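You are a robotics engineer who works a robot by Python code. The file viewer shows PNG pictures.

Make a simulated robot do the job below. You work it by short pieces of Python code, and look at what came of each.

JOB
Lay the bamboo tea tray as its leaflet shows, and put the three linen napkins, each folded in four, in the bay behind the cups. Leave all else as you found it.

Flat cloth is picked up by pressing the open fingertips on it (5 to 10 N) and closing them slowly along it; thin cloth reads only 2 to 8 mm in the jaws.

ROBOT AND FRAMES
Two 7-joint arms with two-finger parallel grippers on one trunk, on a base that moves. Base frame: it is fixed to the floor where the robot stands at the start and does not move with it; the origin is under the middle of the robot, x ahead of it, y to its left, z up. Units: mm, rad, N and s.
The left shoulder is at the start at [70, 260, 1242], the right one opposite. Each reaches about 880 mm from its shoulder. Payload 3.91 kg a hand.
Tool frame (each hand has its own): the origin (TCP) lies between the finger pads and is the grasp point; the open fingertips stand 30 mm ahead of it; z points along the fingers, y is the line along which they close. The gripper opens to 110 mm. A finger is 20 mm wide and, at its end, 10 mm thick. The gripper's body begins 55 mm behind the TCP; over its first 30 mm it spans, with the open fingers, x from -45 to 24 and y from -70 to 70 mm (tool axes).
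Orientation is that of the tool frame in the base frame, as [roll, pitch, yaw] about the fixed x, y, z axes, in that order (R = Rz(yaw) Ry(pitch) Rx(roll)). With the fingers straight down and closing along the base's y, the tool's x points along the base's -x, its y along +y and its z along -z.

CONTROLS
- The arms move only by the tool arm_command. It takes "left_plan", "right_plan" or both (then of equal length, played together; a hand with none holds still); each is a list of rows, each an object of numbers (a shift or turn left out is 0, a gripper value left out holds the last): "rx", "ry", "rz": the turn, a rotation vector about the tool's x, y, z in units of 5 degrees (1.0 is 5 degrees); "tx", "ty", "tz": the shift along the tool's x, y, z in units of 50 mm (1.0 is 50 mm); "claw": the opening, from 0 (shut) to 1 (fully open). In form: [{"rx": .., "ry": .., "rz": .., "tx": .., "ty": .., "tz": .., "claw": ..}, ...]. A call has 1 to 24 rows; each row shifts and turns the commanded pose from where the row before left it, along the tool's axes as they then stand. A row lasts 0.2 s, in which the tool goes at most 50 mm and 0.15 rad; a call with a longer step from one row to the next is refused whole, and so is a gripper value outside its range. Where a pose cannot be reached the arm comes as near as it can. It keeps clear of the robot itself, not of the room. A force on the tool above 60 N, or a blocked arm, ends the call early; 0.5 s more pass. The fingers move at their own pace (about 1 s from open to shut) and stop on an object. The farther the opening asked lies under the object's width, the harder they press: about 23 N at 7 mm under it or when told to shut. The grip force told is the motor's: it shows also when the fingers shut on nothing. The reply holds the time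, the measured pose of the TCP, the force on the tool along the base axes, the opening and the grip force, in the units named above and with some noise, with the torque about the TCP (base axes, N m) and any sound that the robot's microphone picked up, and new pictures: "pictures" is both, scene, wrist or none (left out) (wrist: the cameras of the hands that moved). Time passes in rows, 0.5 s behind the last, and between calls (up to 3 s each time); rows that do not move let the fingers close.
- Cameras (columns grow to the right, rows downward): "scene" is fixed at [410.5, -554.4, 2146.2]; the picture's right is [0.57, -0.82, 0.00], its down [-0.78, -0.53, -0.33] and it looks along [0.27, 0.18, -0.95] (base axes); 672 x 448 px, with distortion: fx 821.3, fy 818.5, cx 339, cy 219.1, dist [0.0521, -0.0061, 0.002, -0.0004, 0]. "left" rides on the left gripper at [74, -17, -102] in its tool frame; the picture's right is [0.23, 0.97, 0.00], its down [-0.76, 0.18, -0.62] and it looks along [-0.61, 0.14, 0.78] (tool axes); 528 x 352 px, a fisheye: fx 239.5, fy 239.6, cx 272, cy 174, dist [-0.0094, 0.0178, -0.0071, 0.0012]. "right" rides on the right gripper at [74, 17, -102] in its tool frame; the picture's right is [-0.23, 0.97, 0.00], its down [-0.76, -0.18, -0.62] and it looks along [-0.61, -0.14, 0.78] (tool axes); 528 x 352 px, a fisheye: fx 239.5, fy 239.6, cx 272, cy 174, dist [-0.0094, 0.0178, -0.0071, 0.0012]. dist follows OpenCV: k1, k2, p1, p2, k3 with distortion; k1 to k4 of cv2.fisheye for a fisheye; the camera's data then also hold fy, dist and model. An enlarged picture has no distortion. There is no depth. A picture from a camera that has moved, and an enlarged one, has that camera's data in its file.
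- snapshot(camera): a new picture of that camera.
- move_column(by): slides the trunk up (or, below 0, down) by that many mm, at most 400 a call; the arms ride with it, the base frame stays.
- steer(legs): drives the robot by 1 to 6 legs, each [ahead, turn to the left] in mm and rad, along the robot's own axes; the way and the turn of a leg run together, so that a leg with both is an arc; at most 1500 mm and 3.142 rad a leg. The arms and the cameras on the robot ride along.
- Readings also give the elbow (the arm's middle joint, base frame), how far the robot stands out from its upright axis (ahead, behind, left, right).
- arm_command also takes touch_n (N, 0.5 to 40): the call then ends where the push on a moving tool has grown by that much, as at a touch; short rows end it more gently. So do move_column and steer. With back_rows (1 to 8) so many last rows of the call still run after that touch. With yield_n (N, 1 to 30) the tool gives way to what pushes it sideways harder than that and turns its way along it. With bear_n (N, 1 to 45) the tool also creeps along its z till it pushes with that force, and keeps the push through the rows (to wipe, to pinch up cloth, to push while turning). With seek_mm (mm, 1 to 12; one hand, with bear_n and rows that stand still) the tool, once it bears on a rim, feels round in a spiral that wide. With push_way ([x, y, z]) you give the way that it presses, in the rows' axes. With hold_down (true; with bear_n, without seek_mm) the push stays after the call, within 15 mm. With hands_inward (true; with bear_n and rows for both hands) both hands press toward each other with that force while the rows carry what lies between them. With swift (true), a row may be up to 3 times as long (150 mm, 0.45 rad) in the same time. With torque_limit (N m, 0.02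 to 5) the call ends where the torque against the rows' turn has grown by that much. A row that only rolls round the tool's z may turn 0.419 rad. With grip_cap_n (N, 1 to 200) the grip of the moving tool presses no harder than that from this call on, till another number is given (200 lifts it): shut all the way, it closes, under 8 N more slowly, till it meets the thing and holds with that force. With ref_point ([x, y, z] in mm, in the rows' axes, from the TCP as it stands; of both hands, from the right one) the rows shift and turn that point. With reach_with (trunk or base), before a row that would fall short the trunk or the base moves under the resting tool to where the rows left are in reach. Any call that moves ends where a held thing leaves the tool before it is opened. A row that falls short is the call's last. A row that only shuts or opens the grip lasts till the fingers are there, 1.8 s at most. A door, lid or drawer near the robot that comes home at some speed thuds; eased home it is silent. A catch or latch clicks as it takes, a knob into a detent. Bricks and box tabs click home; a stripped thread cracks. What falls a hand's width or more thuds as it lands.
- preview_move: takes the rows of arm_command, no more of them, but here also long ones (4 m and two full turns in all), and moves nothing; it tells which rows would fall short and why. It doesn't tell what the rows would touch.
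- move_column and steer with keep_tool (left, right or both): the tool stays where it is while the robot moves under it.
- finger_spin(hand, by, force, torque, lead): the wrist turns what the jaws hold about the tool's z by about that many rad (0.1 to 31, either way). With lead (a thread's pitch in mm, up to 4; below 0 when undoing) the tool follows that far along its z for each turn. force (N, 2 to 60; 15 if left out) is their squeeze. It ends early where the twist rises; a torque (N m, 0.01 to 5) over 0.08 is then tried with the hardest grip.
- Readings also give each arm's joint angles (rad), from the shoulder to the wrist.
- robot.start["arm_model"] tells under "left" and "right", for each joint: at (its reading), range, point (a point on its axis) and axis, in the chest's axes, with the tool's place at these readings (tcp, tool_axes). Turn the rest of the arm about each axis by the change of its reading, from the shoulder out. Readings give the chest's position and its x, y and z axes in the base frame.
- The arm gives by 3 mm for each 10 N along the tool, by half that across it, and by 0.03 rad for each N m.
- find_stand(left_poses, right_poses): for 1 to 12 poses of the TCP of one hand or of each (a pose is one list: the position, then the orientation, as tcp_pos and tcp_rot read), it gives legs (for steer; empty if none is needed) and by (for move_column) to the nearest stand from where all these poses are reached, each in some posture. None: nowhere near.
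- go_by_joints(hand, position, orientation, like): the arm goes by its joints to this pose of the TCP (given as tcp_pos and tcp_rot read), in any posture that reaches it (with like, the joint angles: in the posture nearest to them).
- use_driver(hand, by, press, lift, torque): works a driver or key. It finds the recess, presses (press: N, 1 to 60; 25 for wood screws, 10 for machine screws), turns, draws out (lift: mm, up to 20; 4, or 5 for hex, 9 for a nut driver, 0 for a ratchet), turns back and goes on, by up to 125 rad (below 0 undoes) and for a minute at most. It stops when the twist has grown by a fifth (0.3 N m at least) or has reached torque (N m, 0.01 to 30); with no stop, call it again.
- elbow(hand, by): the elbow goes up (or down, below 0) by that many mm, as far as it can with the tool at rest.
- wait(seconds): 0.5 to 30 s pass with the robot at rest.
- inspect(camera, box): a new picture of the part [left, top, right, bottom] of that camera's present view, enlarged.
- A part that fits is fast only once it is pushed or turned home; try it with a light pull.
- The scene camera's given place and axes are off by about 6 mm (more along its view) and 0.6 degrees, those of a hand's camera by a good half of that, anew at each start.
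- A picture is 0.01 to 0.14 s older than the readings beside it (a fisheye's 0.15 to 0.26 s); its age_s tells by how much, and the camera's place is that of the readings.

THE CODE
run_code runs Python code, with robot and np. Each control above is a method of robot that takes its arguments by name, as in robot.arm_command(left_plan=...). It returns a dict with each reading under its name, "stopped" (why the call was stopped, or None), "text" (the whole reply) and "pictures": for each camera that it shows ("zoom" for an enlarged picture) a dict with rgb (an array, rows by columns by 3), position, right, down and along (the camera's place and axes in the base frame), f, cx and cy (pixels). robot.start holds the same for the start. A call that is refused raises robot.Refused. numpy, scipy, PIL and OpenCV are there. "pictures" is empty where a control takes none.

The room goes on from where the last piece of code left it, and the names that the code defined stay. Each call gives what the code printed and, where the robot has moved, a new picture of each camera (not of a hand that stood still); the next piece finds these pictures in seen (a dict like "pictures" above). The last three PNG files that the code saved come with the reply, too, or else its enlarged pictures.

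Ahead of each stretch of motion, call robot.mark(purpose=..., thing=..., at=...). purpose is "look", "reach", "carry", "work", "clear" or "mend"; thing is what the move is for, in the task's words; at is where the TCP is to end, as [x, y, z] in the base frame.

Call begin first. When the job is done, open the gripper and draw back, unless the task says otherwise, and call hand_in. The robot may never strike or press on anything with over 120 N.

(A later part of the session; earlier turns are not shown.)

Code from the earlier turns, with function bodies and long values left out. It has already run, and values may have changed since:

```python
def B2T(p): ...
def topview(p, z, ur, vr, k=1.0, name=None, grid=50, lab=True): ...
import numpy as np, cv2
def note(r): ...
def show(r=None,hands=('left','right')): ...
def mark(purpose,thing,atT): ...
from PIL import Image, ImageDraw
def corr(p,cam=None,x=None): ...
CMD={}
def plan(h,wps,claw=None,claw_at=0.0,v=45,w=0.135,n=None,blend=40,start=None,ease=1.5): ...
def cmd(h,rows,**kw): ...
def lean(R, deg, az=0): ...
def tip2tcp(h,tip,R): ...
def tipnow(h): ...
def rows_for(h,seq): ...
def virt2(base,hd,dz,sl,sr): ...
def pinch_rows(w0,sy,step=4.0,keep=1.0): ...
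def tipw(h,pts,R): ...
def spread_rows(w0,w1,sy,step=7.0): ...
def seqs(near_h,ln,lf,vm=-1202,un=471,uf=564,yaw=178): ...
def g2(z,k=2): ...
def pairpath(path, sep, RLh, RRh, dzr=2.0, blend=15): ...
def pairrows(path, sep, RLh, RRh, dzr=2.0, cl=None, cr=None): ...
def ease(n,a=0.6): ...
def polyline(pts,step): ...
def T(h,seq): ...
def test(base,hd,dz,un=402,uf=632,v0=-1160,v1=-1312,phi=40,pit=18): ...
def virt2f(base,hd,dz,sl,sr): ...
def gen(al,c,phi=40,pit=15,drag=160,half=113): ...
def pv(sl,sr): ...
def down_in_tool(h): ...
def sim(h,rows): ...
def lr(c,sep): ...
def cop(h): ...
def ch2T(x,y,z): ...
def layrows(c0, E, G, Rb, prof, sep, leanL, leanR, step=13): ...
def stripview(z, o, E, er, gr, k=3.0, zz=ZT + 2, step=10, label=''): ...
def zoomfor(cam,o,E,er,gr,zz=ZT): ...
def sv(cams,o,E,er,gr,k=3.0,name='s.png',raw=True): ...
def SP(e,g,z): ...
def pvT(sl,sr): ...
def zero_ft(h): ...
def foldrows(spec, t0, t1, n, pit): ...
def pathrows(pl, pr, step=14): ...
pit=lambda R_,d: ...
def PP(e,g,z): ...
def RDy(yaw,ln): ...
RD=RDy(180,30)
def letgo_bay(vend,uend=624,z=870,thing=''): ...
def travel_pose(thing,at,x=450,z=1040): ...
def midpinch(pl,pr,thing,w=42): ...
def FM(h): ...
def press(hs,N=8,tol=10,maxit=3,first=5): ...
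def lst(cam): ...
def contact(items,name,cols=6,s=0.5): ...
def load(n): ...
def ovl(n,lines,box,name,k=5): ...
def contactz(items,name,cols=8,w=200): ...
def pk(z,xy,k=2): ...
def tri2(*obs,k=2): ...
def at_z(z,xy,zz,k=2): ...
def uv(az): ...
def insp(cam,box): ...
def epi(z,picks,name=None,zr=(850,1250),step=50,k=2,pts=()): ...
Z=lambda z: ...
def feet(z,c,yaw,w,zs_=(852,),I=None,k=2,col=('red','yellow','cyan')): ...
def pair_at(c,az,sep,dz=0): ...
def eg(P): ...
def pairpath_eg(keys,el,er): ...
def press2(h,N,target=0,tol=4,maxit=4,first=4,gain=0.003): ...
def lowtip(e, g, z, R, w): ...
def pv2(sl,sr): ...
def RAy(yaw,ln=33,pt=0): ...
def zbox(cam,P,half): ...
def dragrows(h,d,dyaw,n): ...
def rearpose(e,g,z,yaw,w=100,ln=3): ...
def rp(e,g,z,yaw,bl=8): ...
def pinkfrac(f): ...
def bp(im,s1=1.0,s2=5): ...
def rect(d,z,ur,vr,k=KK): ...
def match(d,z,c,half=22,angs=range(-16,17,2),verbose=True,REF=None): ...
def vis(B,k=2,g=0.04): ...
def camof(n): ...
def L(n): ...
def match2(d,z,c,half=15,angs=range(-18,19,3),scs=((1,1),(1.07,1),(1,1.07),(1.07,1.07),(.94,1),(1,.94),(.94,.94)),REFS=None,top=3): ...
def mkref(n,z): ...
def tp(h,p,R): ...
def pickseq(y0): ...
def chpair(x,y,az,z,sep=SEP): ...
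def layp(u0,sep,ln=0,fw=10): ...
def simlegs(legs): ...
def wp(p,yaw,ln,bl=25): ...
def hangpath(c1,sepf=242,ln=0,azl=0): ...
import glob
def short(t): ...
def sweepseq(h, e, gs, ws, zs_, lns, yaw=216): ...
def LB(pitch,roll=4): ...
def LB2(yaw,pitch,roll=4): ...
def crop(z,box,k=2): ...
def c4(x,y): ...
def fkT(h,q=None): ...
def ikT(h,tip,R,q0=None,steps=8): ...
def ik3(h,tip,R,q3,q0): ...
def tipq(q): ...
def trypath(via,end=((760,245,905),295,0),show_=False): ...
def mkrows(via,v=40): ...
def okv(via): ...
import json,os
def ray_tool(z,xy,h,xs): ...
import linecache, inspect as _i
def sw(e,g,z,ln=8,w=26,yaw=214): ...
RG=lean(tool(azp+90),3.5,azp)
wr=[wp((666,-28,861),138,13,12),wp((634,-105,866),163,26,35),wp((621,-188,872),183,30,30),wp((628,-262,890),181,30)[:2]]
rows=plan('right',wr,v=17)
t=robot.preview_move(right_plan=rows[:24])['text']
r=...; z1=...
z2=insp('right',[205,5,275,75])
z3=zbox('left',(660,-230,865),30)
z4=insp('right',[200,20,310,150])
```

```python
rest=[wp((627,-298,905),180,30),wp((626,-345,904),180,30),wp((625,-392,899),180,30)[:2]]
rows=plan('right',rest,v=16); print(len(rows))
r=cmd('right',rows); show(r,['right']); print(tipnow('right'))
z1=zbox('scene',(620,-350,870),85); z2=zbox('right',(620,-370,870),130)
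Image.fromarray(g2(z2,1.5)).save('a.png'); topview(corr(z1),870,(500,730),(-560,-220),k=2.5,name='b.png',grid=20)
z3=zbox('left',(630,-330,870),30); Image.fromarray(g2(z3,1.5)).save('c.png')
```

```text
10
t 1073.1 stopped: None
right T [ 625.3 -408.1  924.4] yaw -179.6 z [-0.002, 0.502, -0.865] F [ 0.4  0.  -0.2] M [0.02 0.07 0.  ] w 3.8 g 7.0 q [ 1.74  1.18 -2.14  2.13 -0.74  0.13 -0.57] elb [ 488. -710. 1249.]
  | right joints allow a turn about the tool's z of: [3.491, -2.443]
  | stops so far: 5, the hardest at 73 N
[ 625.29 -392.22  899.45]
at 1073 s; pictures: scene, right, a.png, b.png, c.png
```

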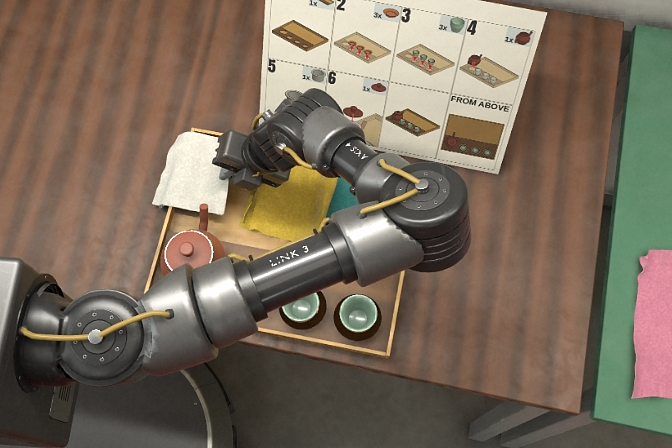

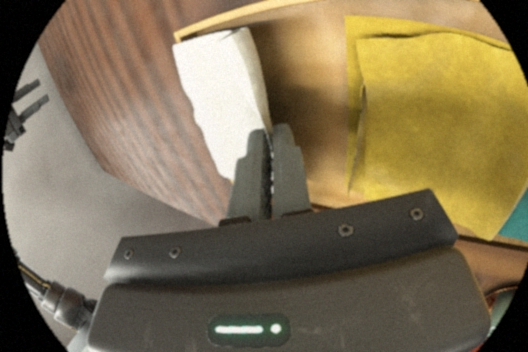

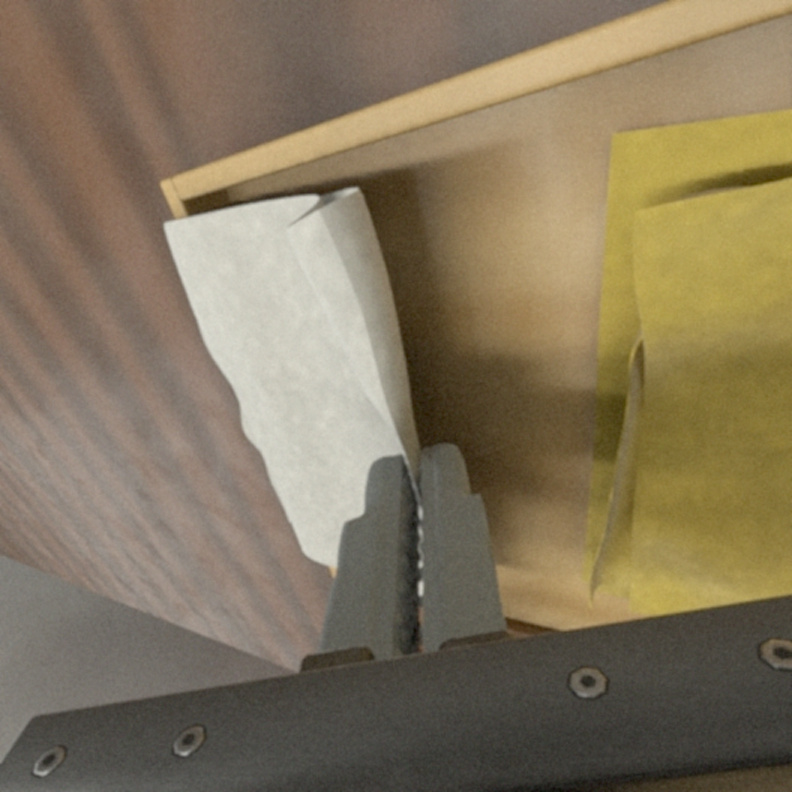

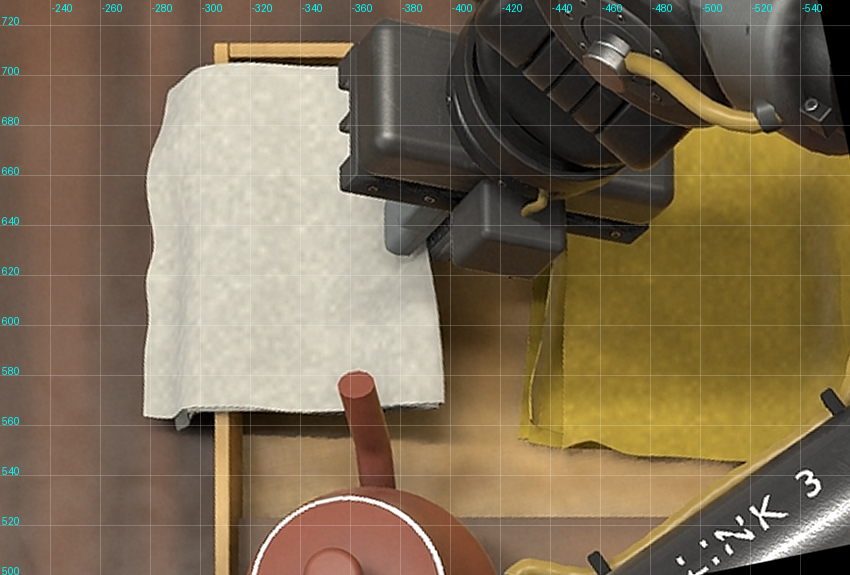

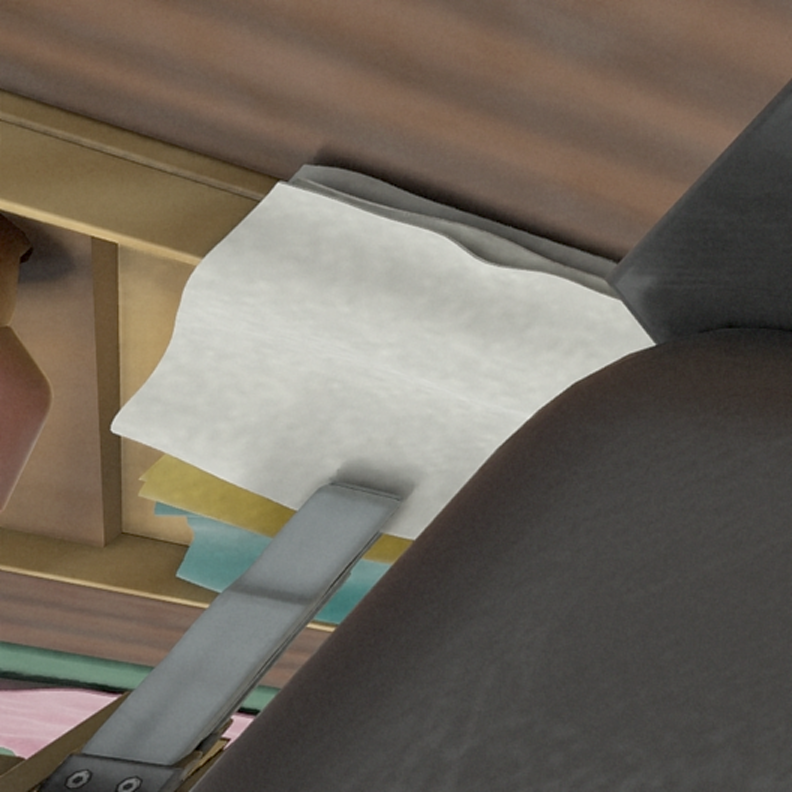

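```python
wr=[wp((619,-420,896),180,30,8),wp((616.5,-444,887),180,30,6),wp((616.5,-446,876),180,30)[:2]]
rows=plan('right',wr,v=10); print(len(rows)); r=cmd('right',rows); show(r,['right']); print(tipnow('right'))
z1=zbox('scene',(620,-380,870),70); z2=zbox('right',(620,-410,865),120)
Image.fromarray(g2(z2,1.5)).save('a.png'); topview(corr(z1),863,(500,730),(-560,-260),k=2.5,name='b.png',grid=20)
z3=zbox('left',(630,-340,870),30); Image.fromarray(g2(z3,1.5)).save('c.png')
```

```text
8
t 1075.1 stopped: None
right T [ 616.3 -461.7  901.3] yaw 179.8 z [0.002, 0.5, -0.866] F [0.9 0.  0.1] M [-0.    0.12  0.04] w 3.8 g 6.4 q [ 1.7   1.3  -2.16  2.05 -0.76  0.19 -0.75] elb [ 451. -731. 1237.]
  | right joints allow a turn about the tool's z of: [3.665, -2.269]
  | stops so far: 5, the hardest at 73 N
[ 616.44 -445.93  876.32]
at 1075 s; pictures: scene, right, a.png, b.png, c.png
```

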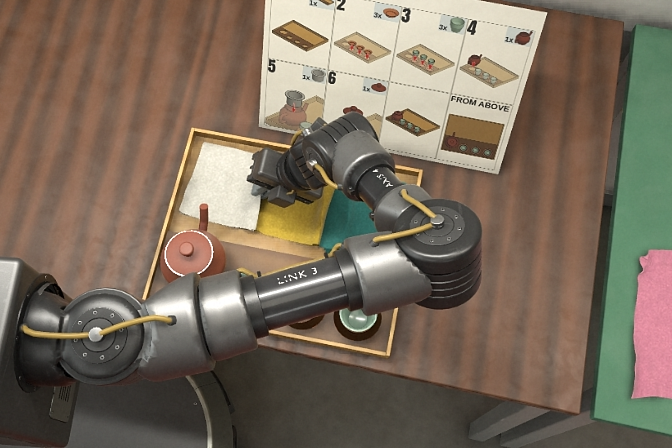

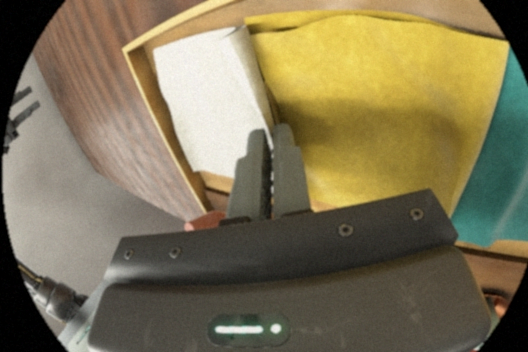

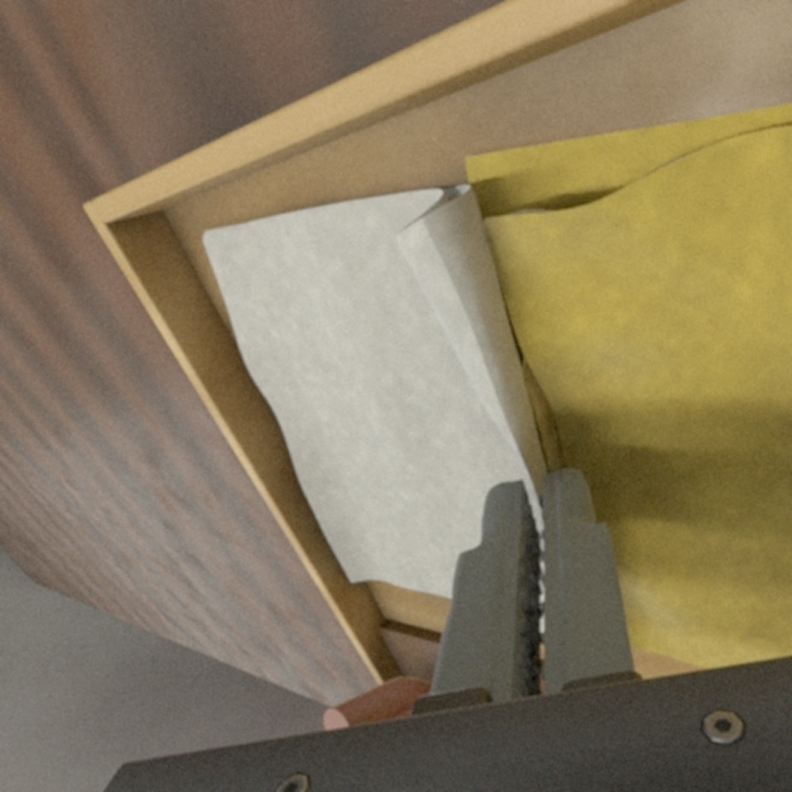

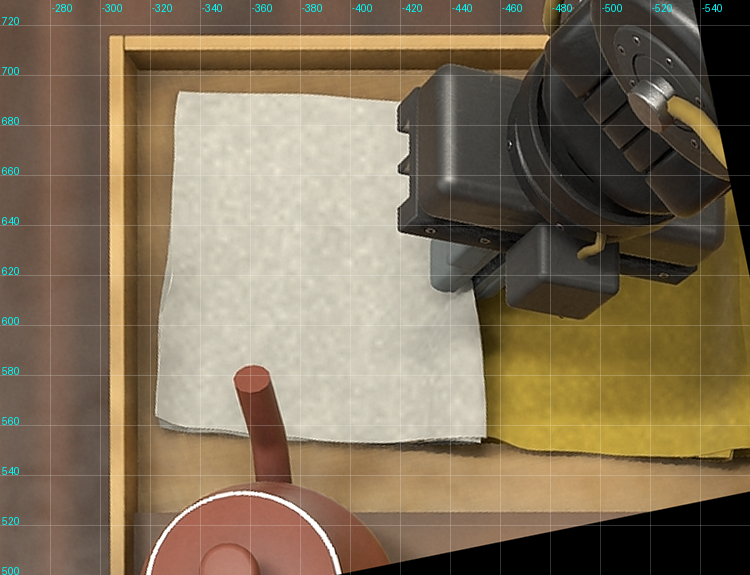

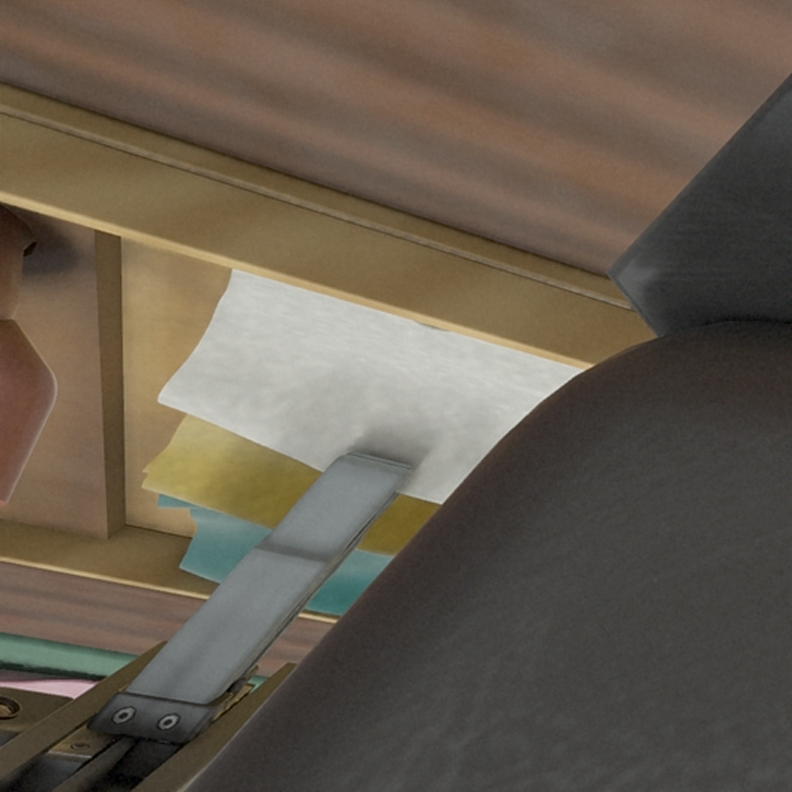

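```python
def relseq(pts):
    # the rear finger's pad edge goes along pts: (u,v,z,lean,w)
    out=[]
    for u,v,z,ln,w in pts:
        R=RDy(180,ln); y=B2T(R[:,1]); out.append((np.array([u,v,z])+y*w/2,R))
    return out
s1=relseq([(617,-444.5,877,24,8),(618,-445.5,876,17,18),(619,-447,875,10,28),(620,-448,874,5,28)])
s2=relseq([(624,-458,872,3,28),(628,-470,872,3,28),(630,-482,876,3,28),(630,-488,900,3,28)])
print(robot.preview_move(right_plan=rows_for('right',s1+s2))['text'][:300])
rows=rows_for('right',s1); rows[0]['claw']=16/110; rows[1]['claw']=28/110
mark('clear','white napkin',tip2tcp('right',s2[-1][0],s2[-1][1]))
r=note(robot.arm_command(right_plan=rows)); CMD.pop('right',None); show(r,['right'])
z1=zbox('scene',(620,-380,870),70); z2=zbox('right',(630,-420,865),120)
Image.fromarray(g2(z2,1.8)).save('a.png'); topview(corr(z1),863,(500,730),(-560,-260),k=2.5,name='b.png',grid=20)
z3=zbox('left',(630,-420,870),30); Image.fromarray(g2(z3,1.5)).save('c.png')
```

```text
every row is in reach
t 1076.4 stopped: None
right T [ 620.9 -464.8  901.9] yaw -179.8 z [-0.0, 0.083, -0.997] F [ 0.8  0.3 -0.6] M [-0.02  0.12  0.  ] w 27.8 g 0.1 q [ 1.77  1.05 -2.16  2.16 -1.09 -0.11 -0.42] elb [ 528. -679. 1263.]
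  | right joints allow a turn about the tool's z of: [3.316, -2.618]
  | stops so far: 5, the hardest at 73 N
at 1076 s; pictures: scene, right, a.png, b.png, c.png
```

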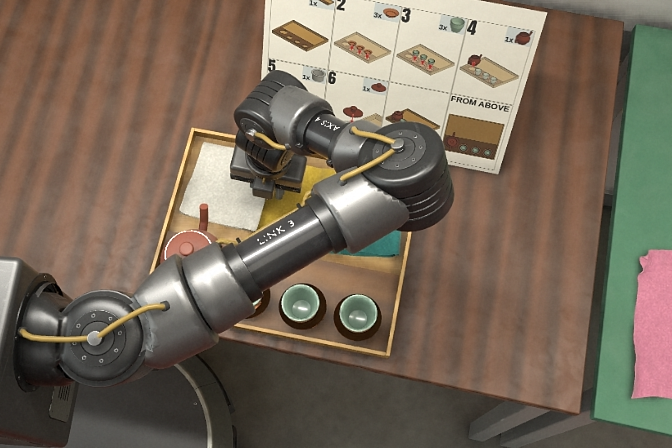

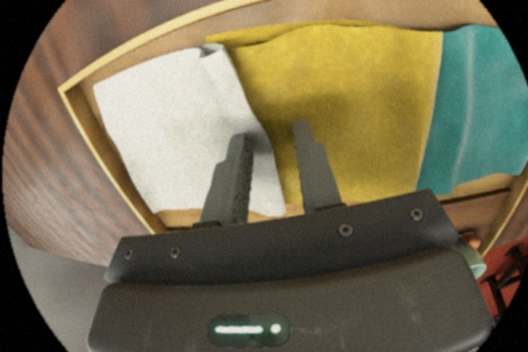

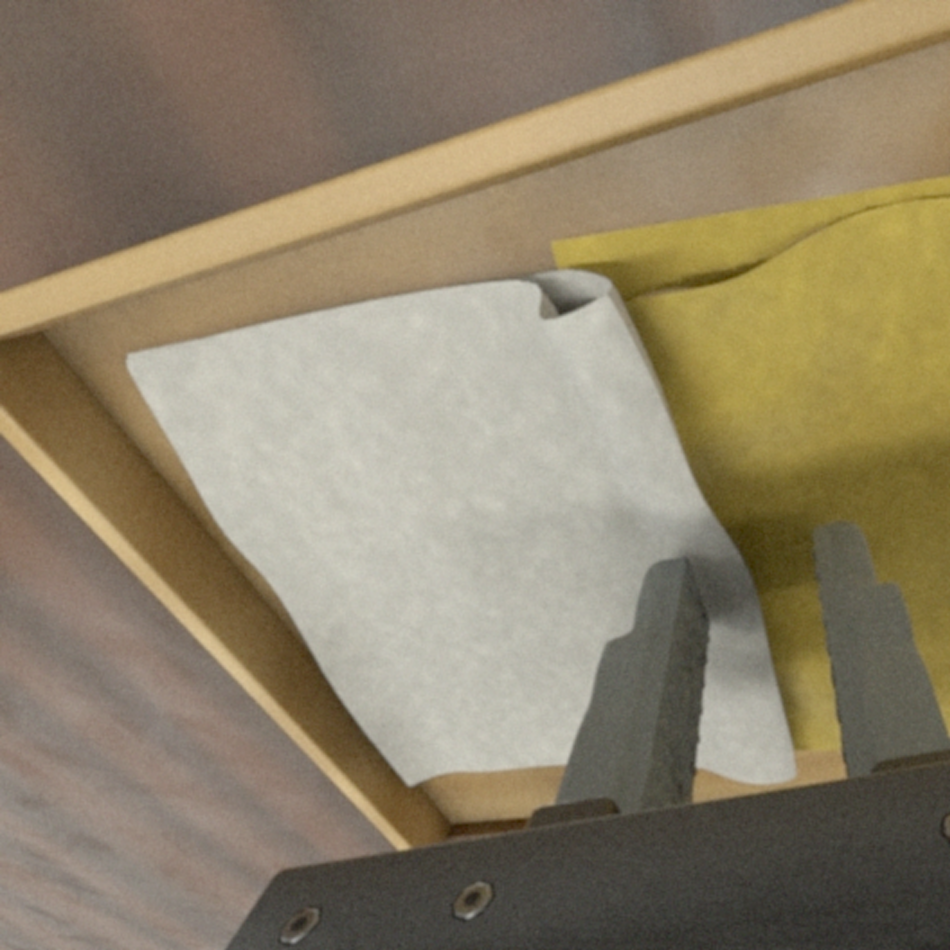

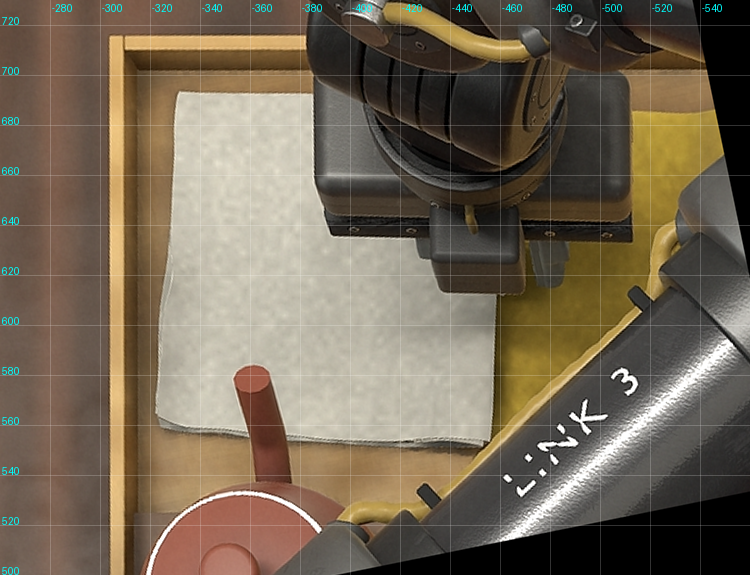

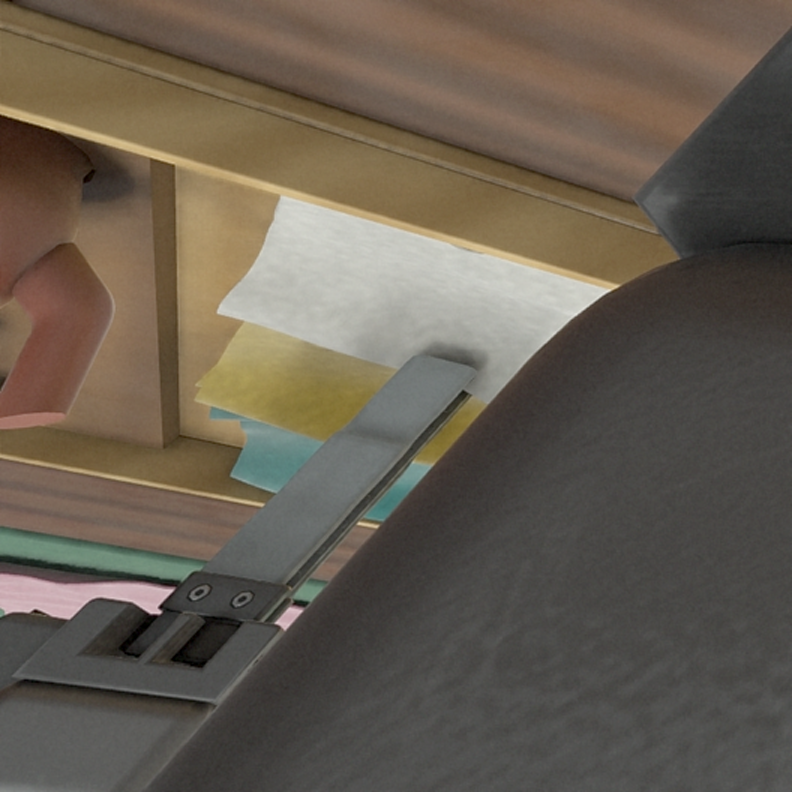

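```python
zk=insp('right',[180,20,250,90]); Image.fromarray(g2(zk,2)).save('a.png')
topview(corr(z2),866,(540,720),(-520,-300),k=4,name='b.png',grid=20)
zs=insp('scene',[235,145,425,265]); Image.fromarray(g2(zs,1.5)).save('c.png')
```

```text
at 1076 s; pictures: a.png, b.png, c.png
```

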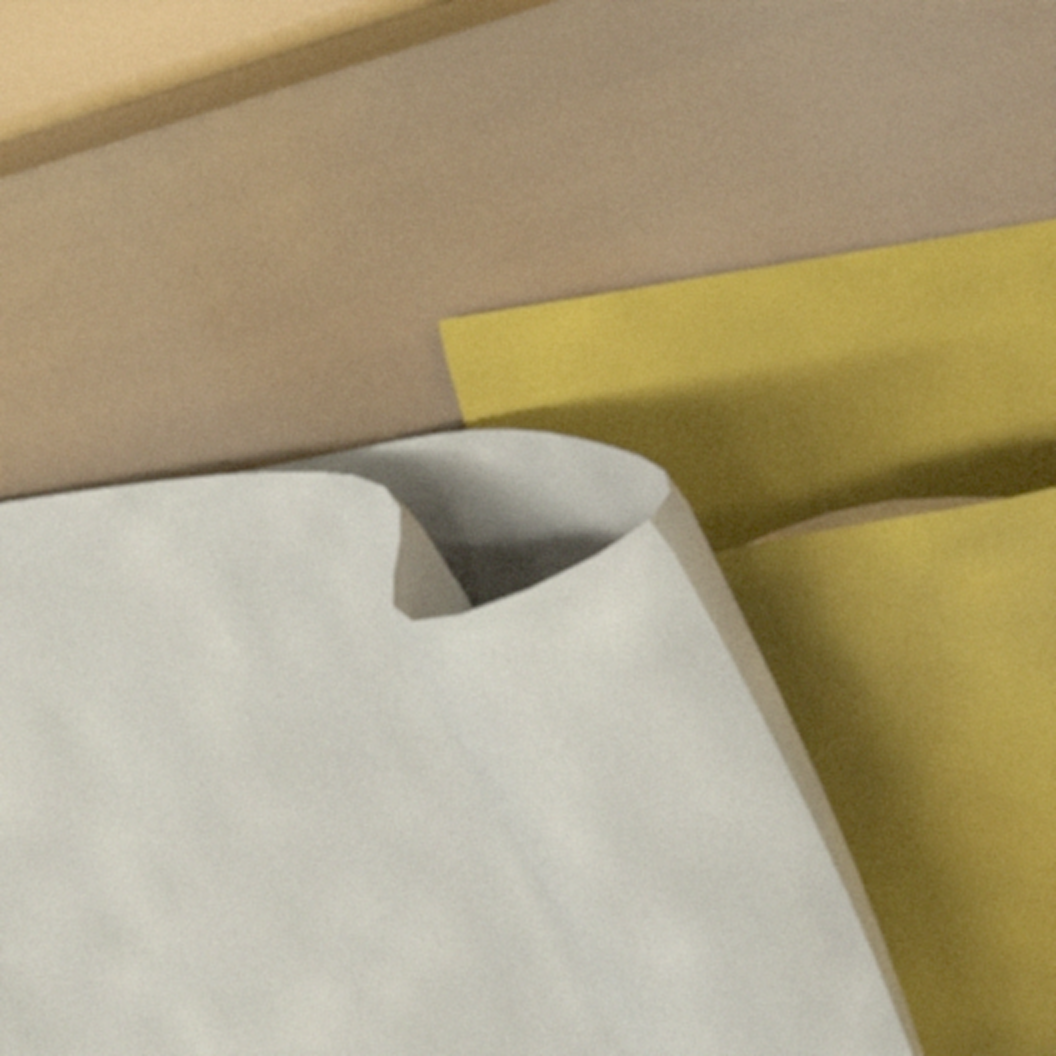

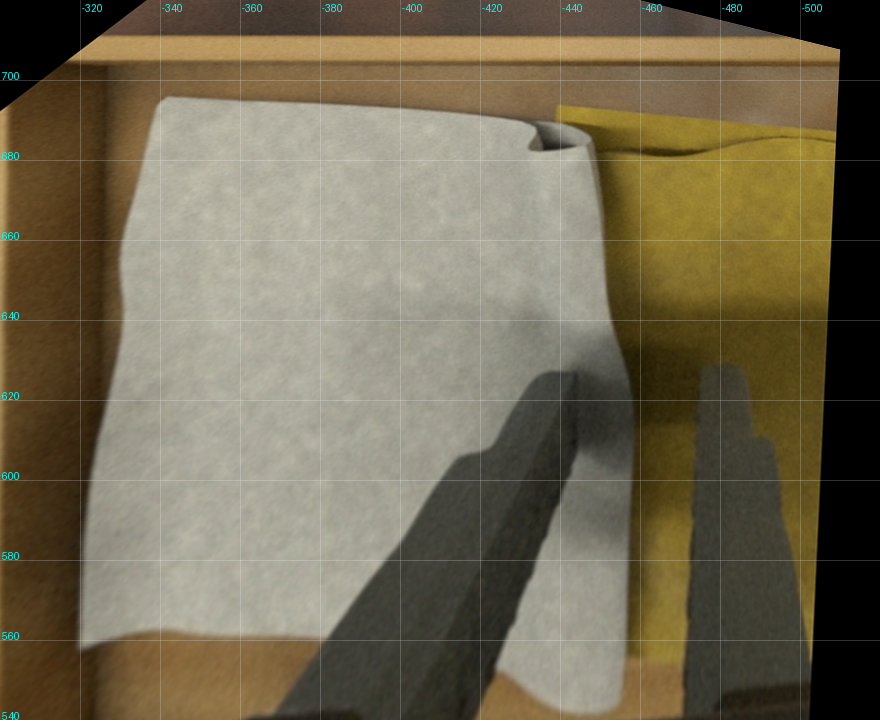

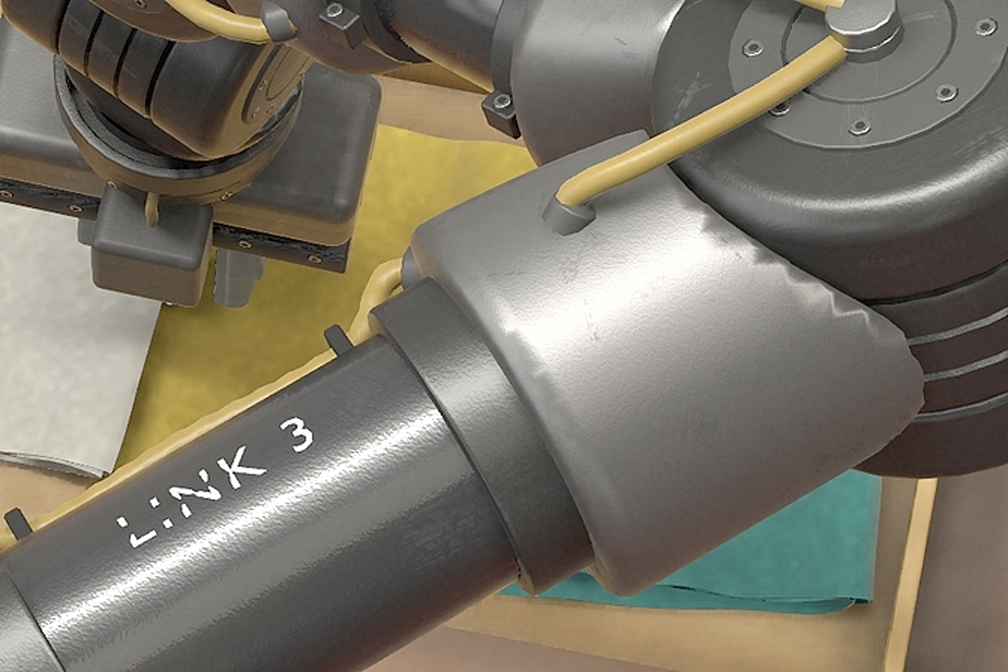

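```python
def st(u,v,z,ln,lu,w=28):
    R=lean(RDy(180,ln),lu,0); y=B2T(R[:,1]); return tip2tcp('right',np.array([u,v,z])+y*w/2,R),R
wr=[st(636,-428,888,0,6)+(12,),st(668,-404,886,-3,12)+(10,),st(677,-412,873.5,-4,12)+(5,),st(677,-440,873.5,-4,12)+(5,),st(676,-468,874.5,-4,12)+(6,),st(672,-476,895,-2,12)]
rows=plan('right',wr,v=11); t=robot.preview_move(right_plan=rows)['text']; print(len(rows),t[:200])
print(sim('right',rows).round(1))
zL=insp('scene',[250,60,420,190]); 
for P in ((741,-415,852),): print(P)
Image.fromarray(g2(insp('left',[0,120,130,260]),1.5)).save('a.png')
```

```text
16 every row is in reach
[[ 624.  -457.5  876. ]
 [ 629.1 -451.   881. ]
 [ 635.5 -443.7  885.7]
 [ 643.6 -436.4  887.6]
 [ 652.6 -429.6  887.3]
 [ 661.6 -422.9  886.9]
 [ 670.9 -421.   882.3]
 [ 676.2 -427.   875.2]
 [ 676.8 -437.7  874.5]
 [ 676.8 -448.5  874.5]
 [ 676.6 -459.3  874.6]
 [ 676.2 -470.1  875. ]
 [ 675.6 -480.7  876.5]
 [ 673.9 -485.9  885.3]
 [ 672.6 -488.6  892.1]
 [ 671.9 -490.   895.5]]
(741, -415, 852)
at 1076 s; pictures: scene, a.png
```

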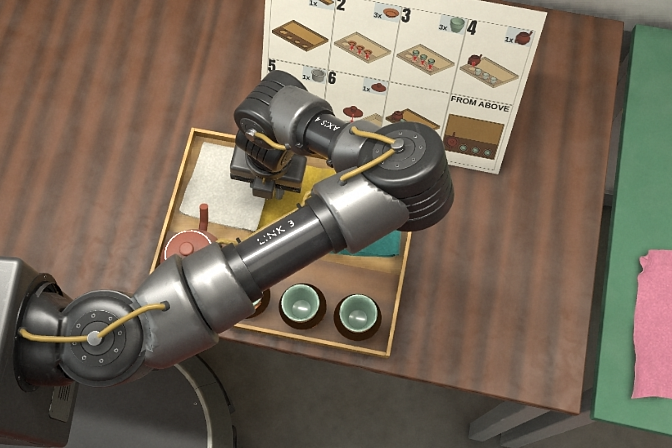

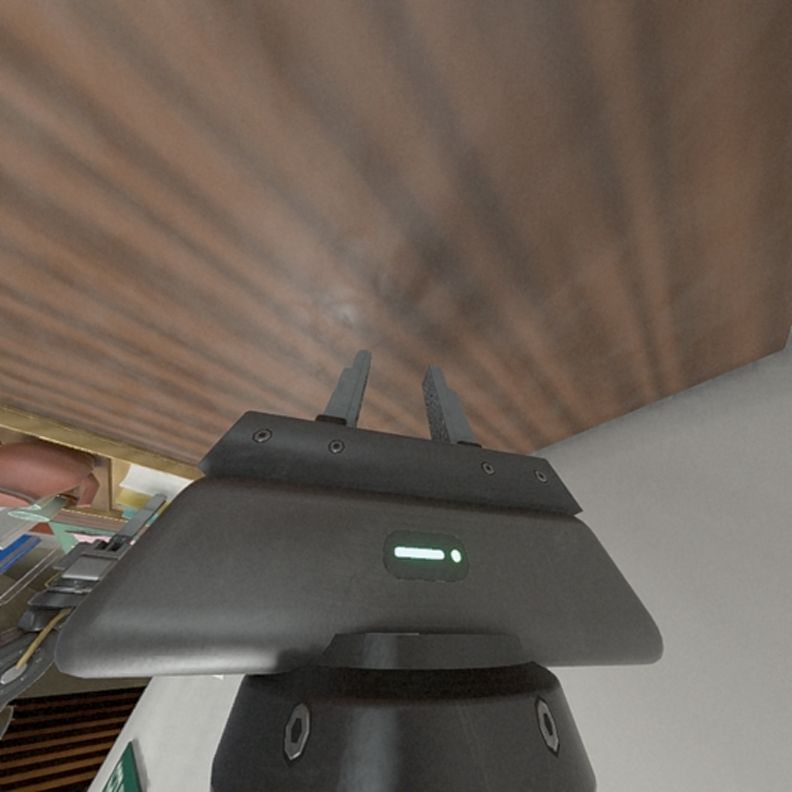

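```python
def sc(u,v,z,ln,lu):
    R=lean(RDy(180,ln),lu,0); return tip2tcp('right',np.array([u,v,z]),R),R
wr=[sc(632,-436,888,4,6)+(12,),sc(666,-390,885,3,12)+(10,),sc(677,-397,874,2,12)+(5,),sc(677,-430,874,2,12)+(5,),sc(676,-458,875,2,12)+(6,),sc(672,-468,898,2,12)]
rows=plan('right',wr,v=12); t=robot.preview_move(right_plan=rows)['text']; print(len(rows),t[:200])
if 'every row' in t:
    mark('work','white napkin',wr[4][0]); r=cmd('right',rows); show(r,['right'])
    z2=zbox('right',(650,-420,865),120); Image.fromarray(g2(z2,1.8)).save('a.png'); topview(corr(z2),866,(540,720),(-580,-300),k=4,name='b.png',grid=20)
```

```text
17 every row is in reach
t 1080.3 stopped: None
right T [ 665.2 -470.3  926.3] yaw -179.8 z [0.205, 0.033, -0.978] F [ 0.8  0.1 -0.5] M [-0.01  0.11 -0.01] w 27.8 g 0.0 q [ 1.82  1.05 -2.13  2.17 -1.1  -0.27 -0.4 ] elb [ 526. -680. 1273.]
  | right joints allow a turn about the tool's z of: [3.316, -2.618]
  | stops so far: 5, the hardest at 73 N
at 1080 s; pictures: scene, right, a.png, b.png
```

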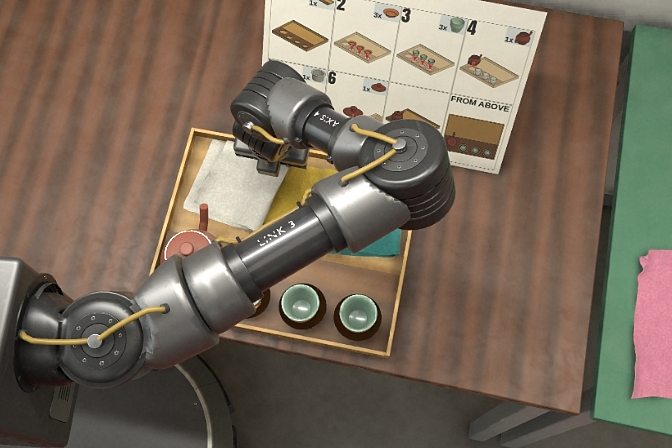

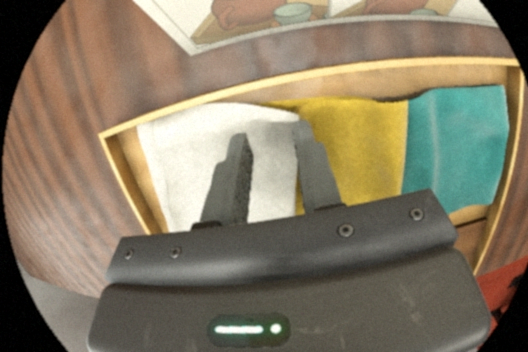

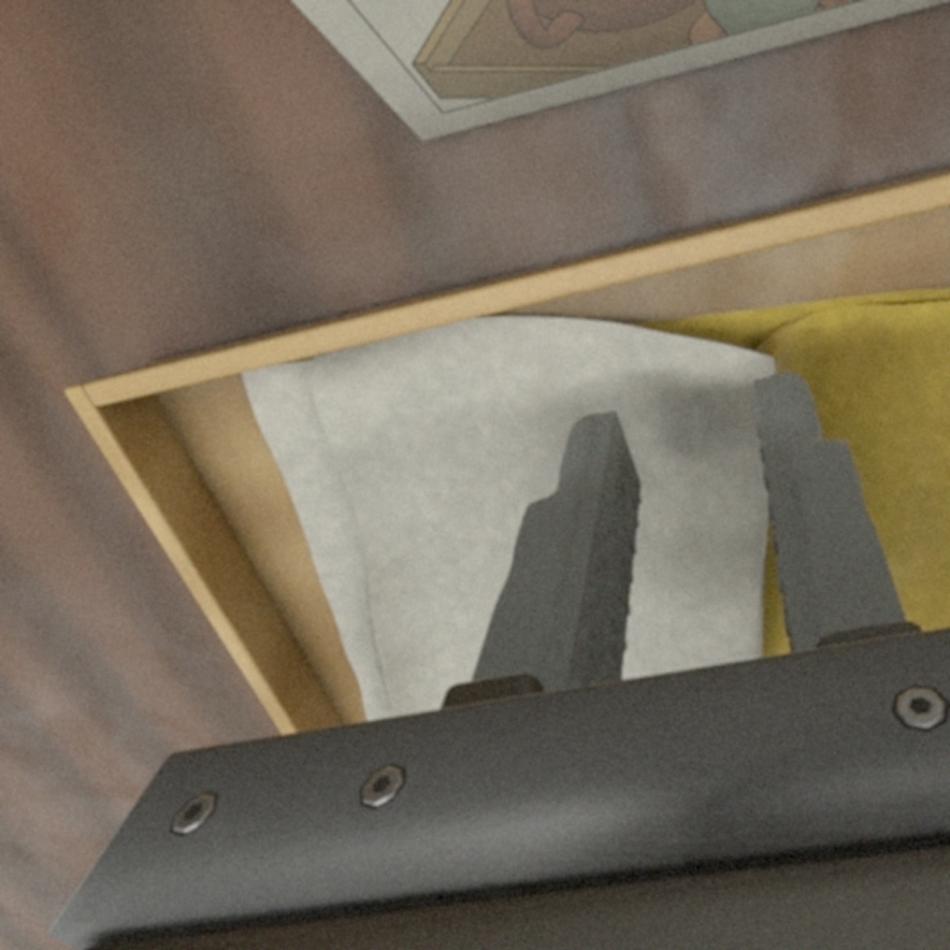

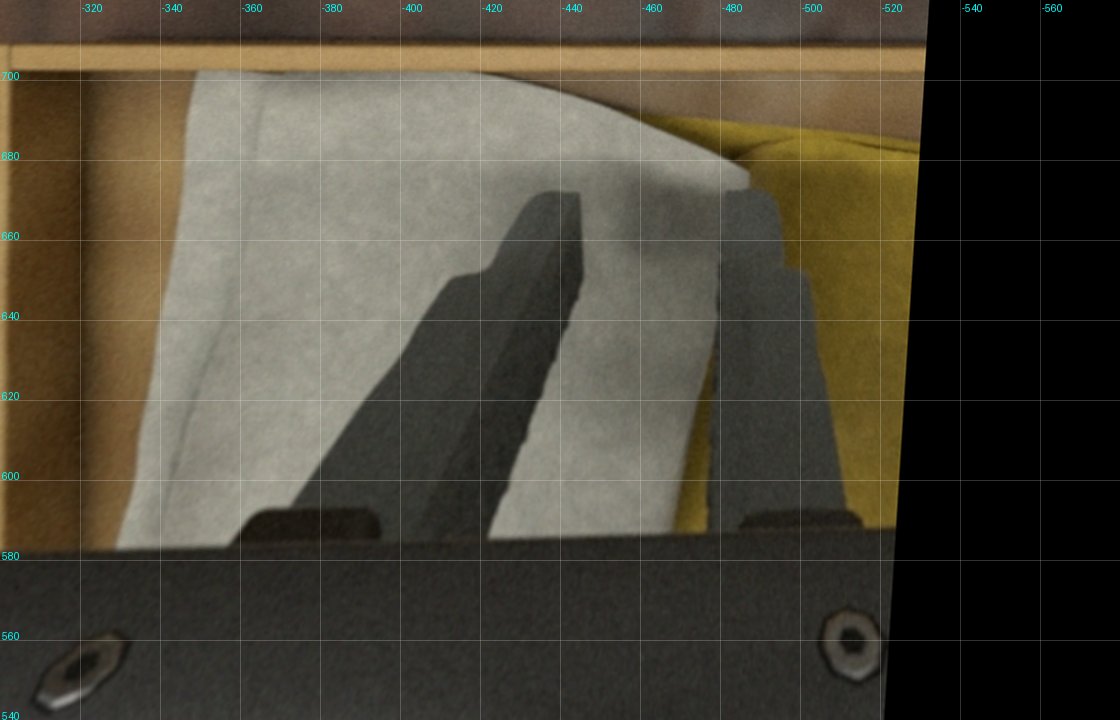

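```python
zs=insp('scene',[170,120,310,240]); Image.fromarray(g2(zs,1.6)).save('a.png')
topview(corr(zs),863,(520,730),(-520,-290),k=4,name='b.png',grid=20)
zk=insp('right',[120,70,240,190]); Image.fromarray(g2(zk,2)).save('c.png')
```

```text
at 1080 s; pictures: a.png, b.png, c.png
```

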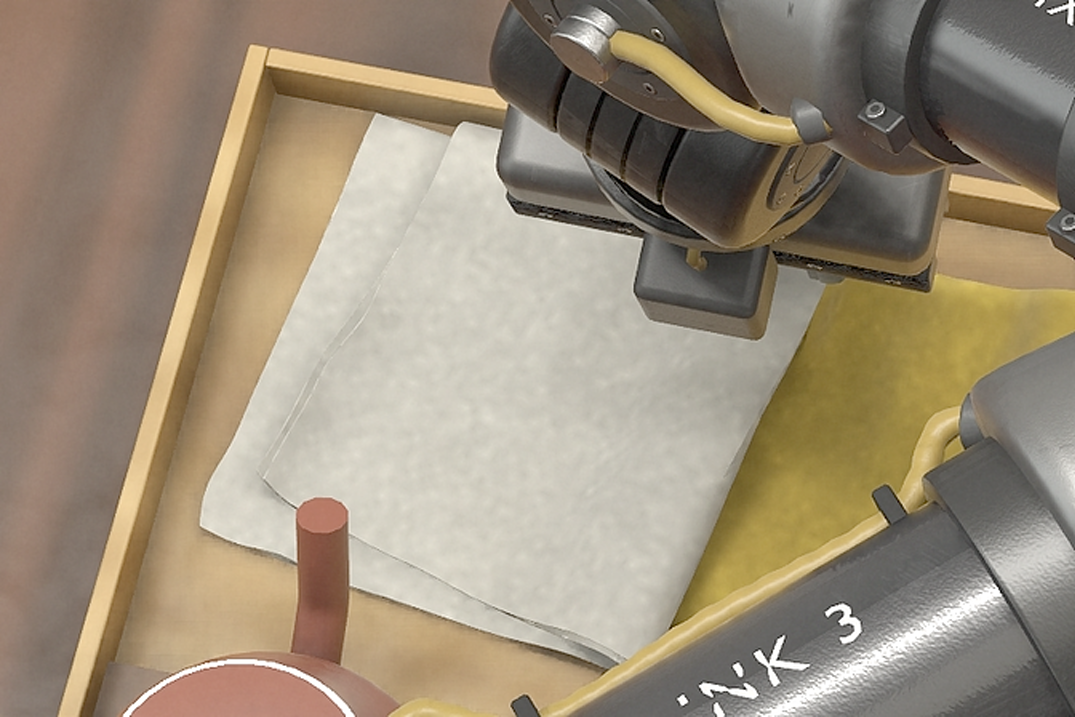

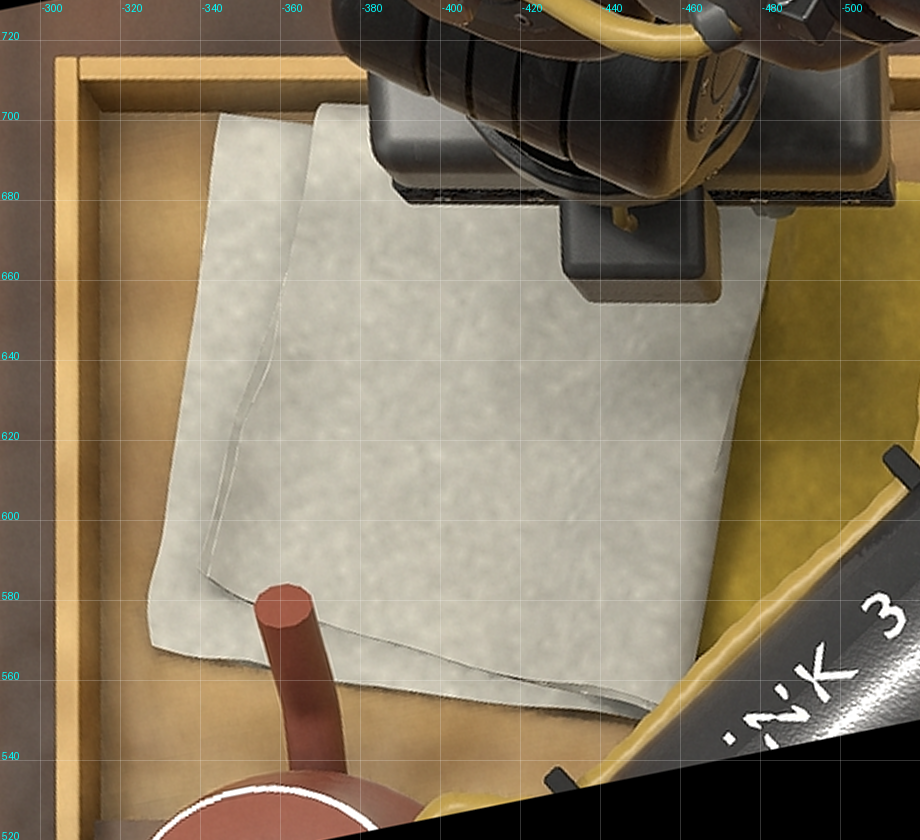

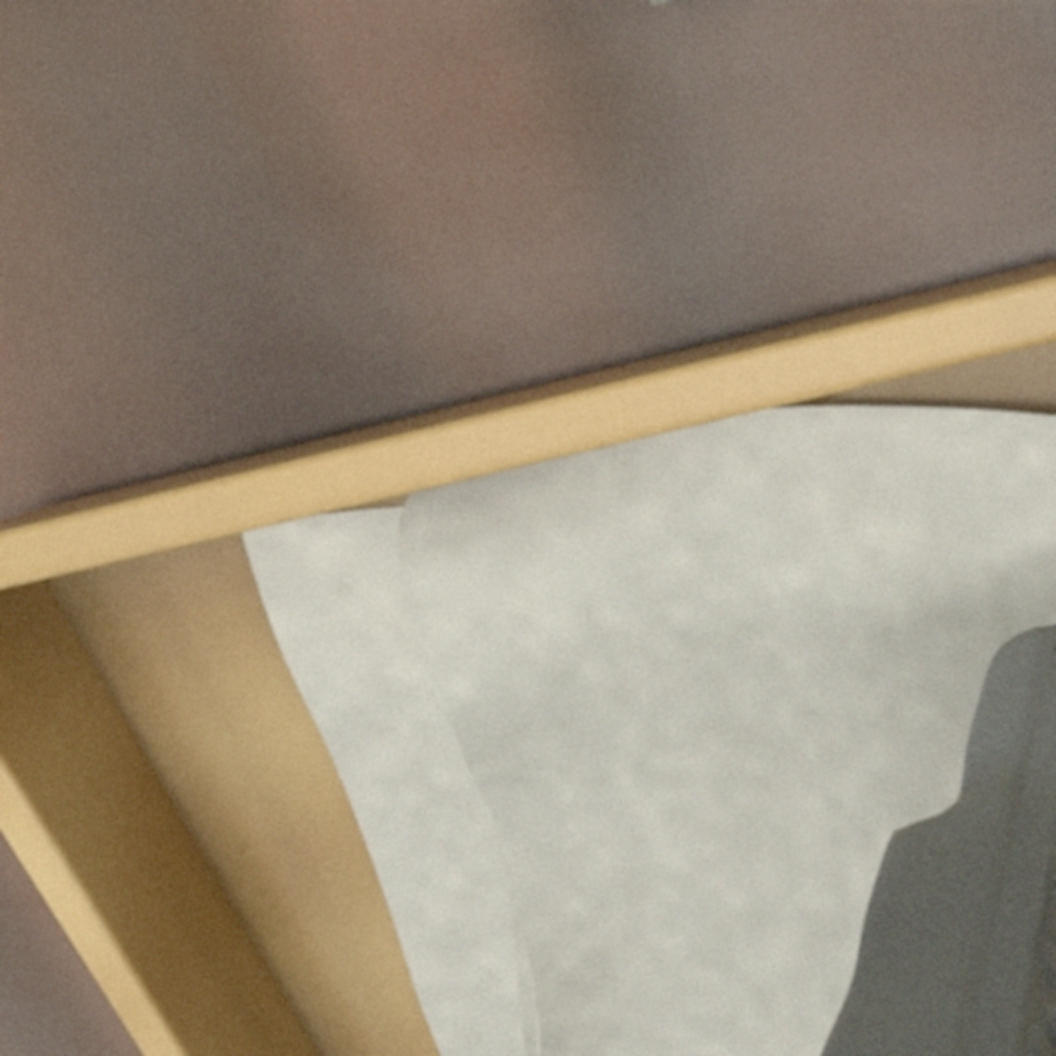

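```python
zt=insp('right',[385,70,528,240]); Image.fromarray(g2(zt,2)).save('a.png')
zw=insp('right',[240,80,360,220]); Image.fromarray(g2(zw,2)).save('b.png')
zl=zbox('left',(620,-520,870),22); Image.fromarray(g2(zl,2)).save('c.png')
fs=sorted(glob.glob('pics/*_zoom.json'),key=lambda f:int(os.path.basename(f).split('_')[0])); print(len(fs),fs[-3:])
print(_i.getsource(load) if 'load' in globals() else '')
```

```text
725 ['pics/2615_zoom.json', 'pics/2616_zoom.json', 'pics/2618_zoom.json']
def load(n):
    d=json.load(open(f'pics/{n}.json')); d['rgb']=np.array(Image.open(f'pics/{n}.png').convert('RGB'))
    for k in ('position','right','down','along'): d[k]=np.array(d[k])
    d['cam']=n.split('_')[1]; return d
at 1080 s; pictures: a.png, b.png, c.png
```

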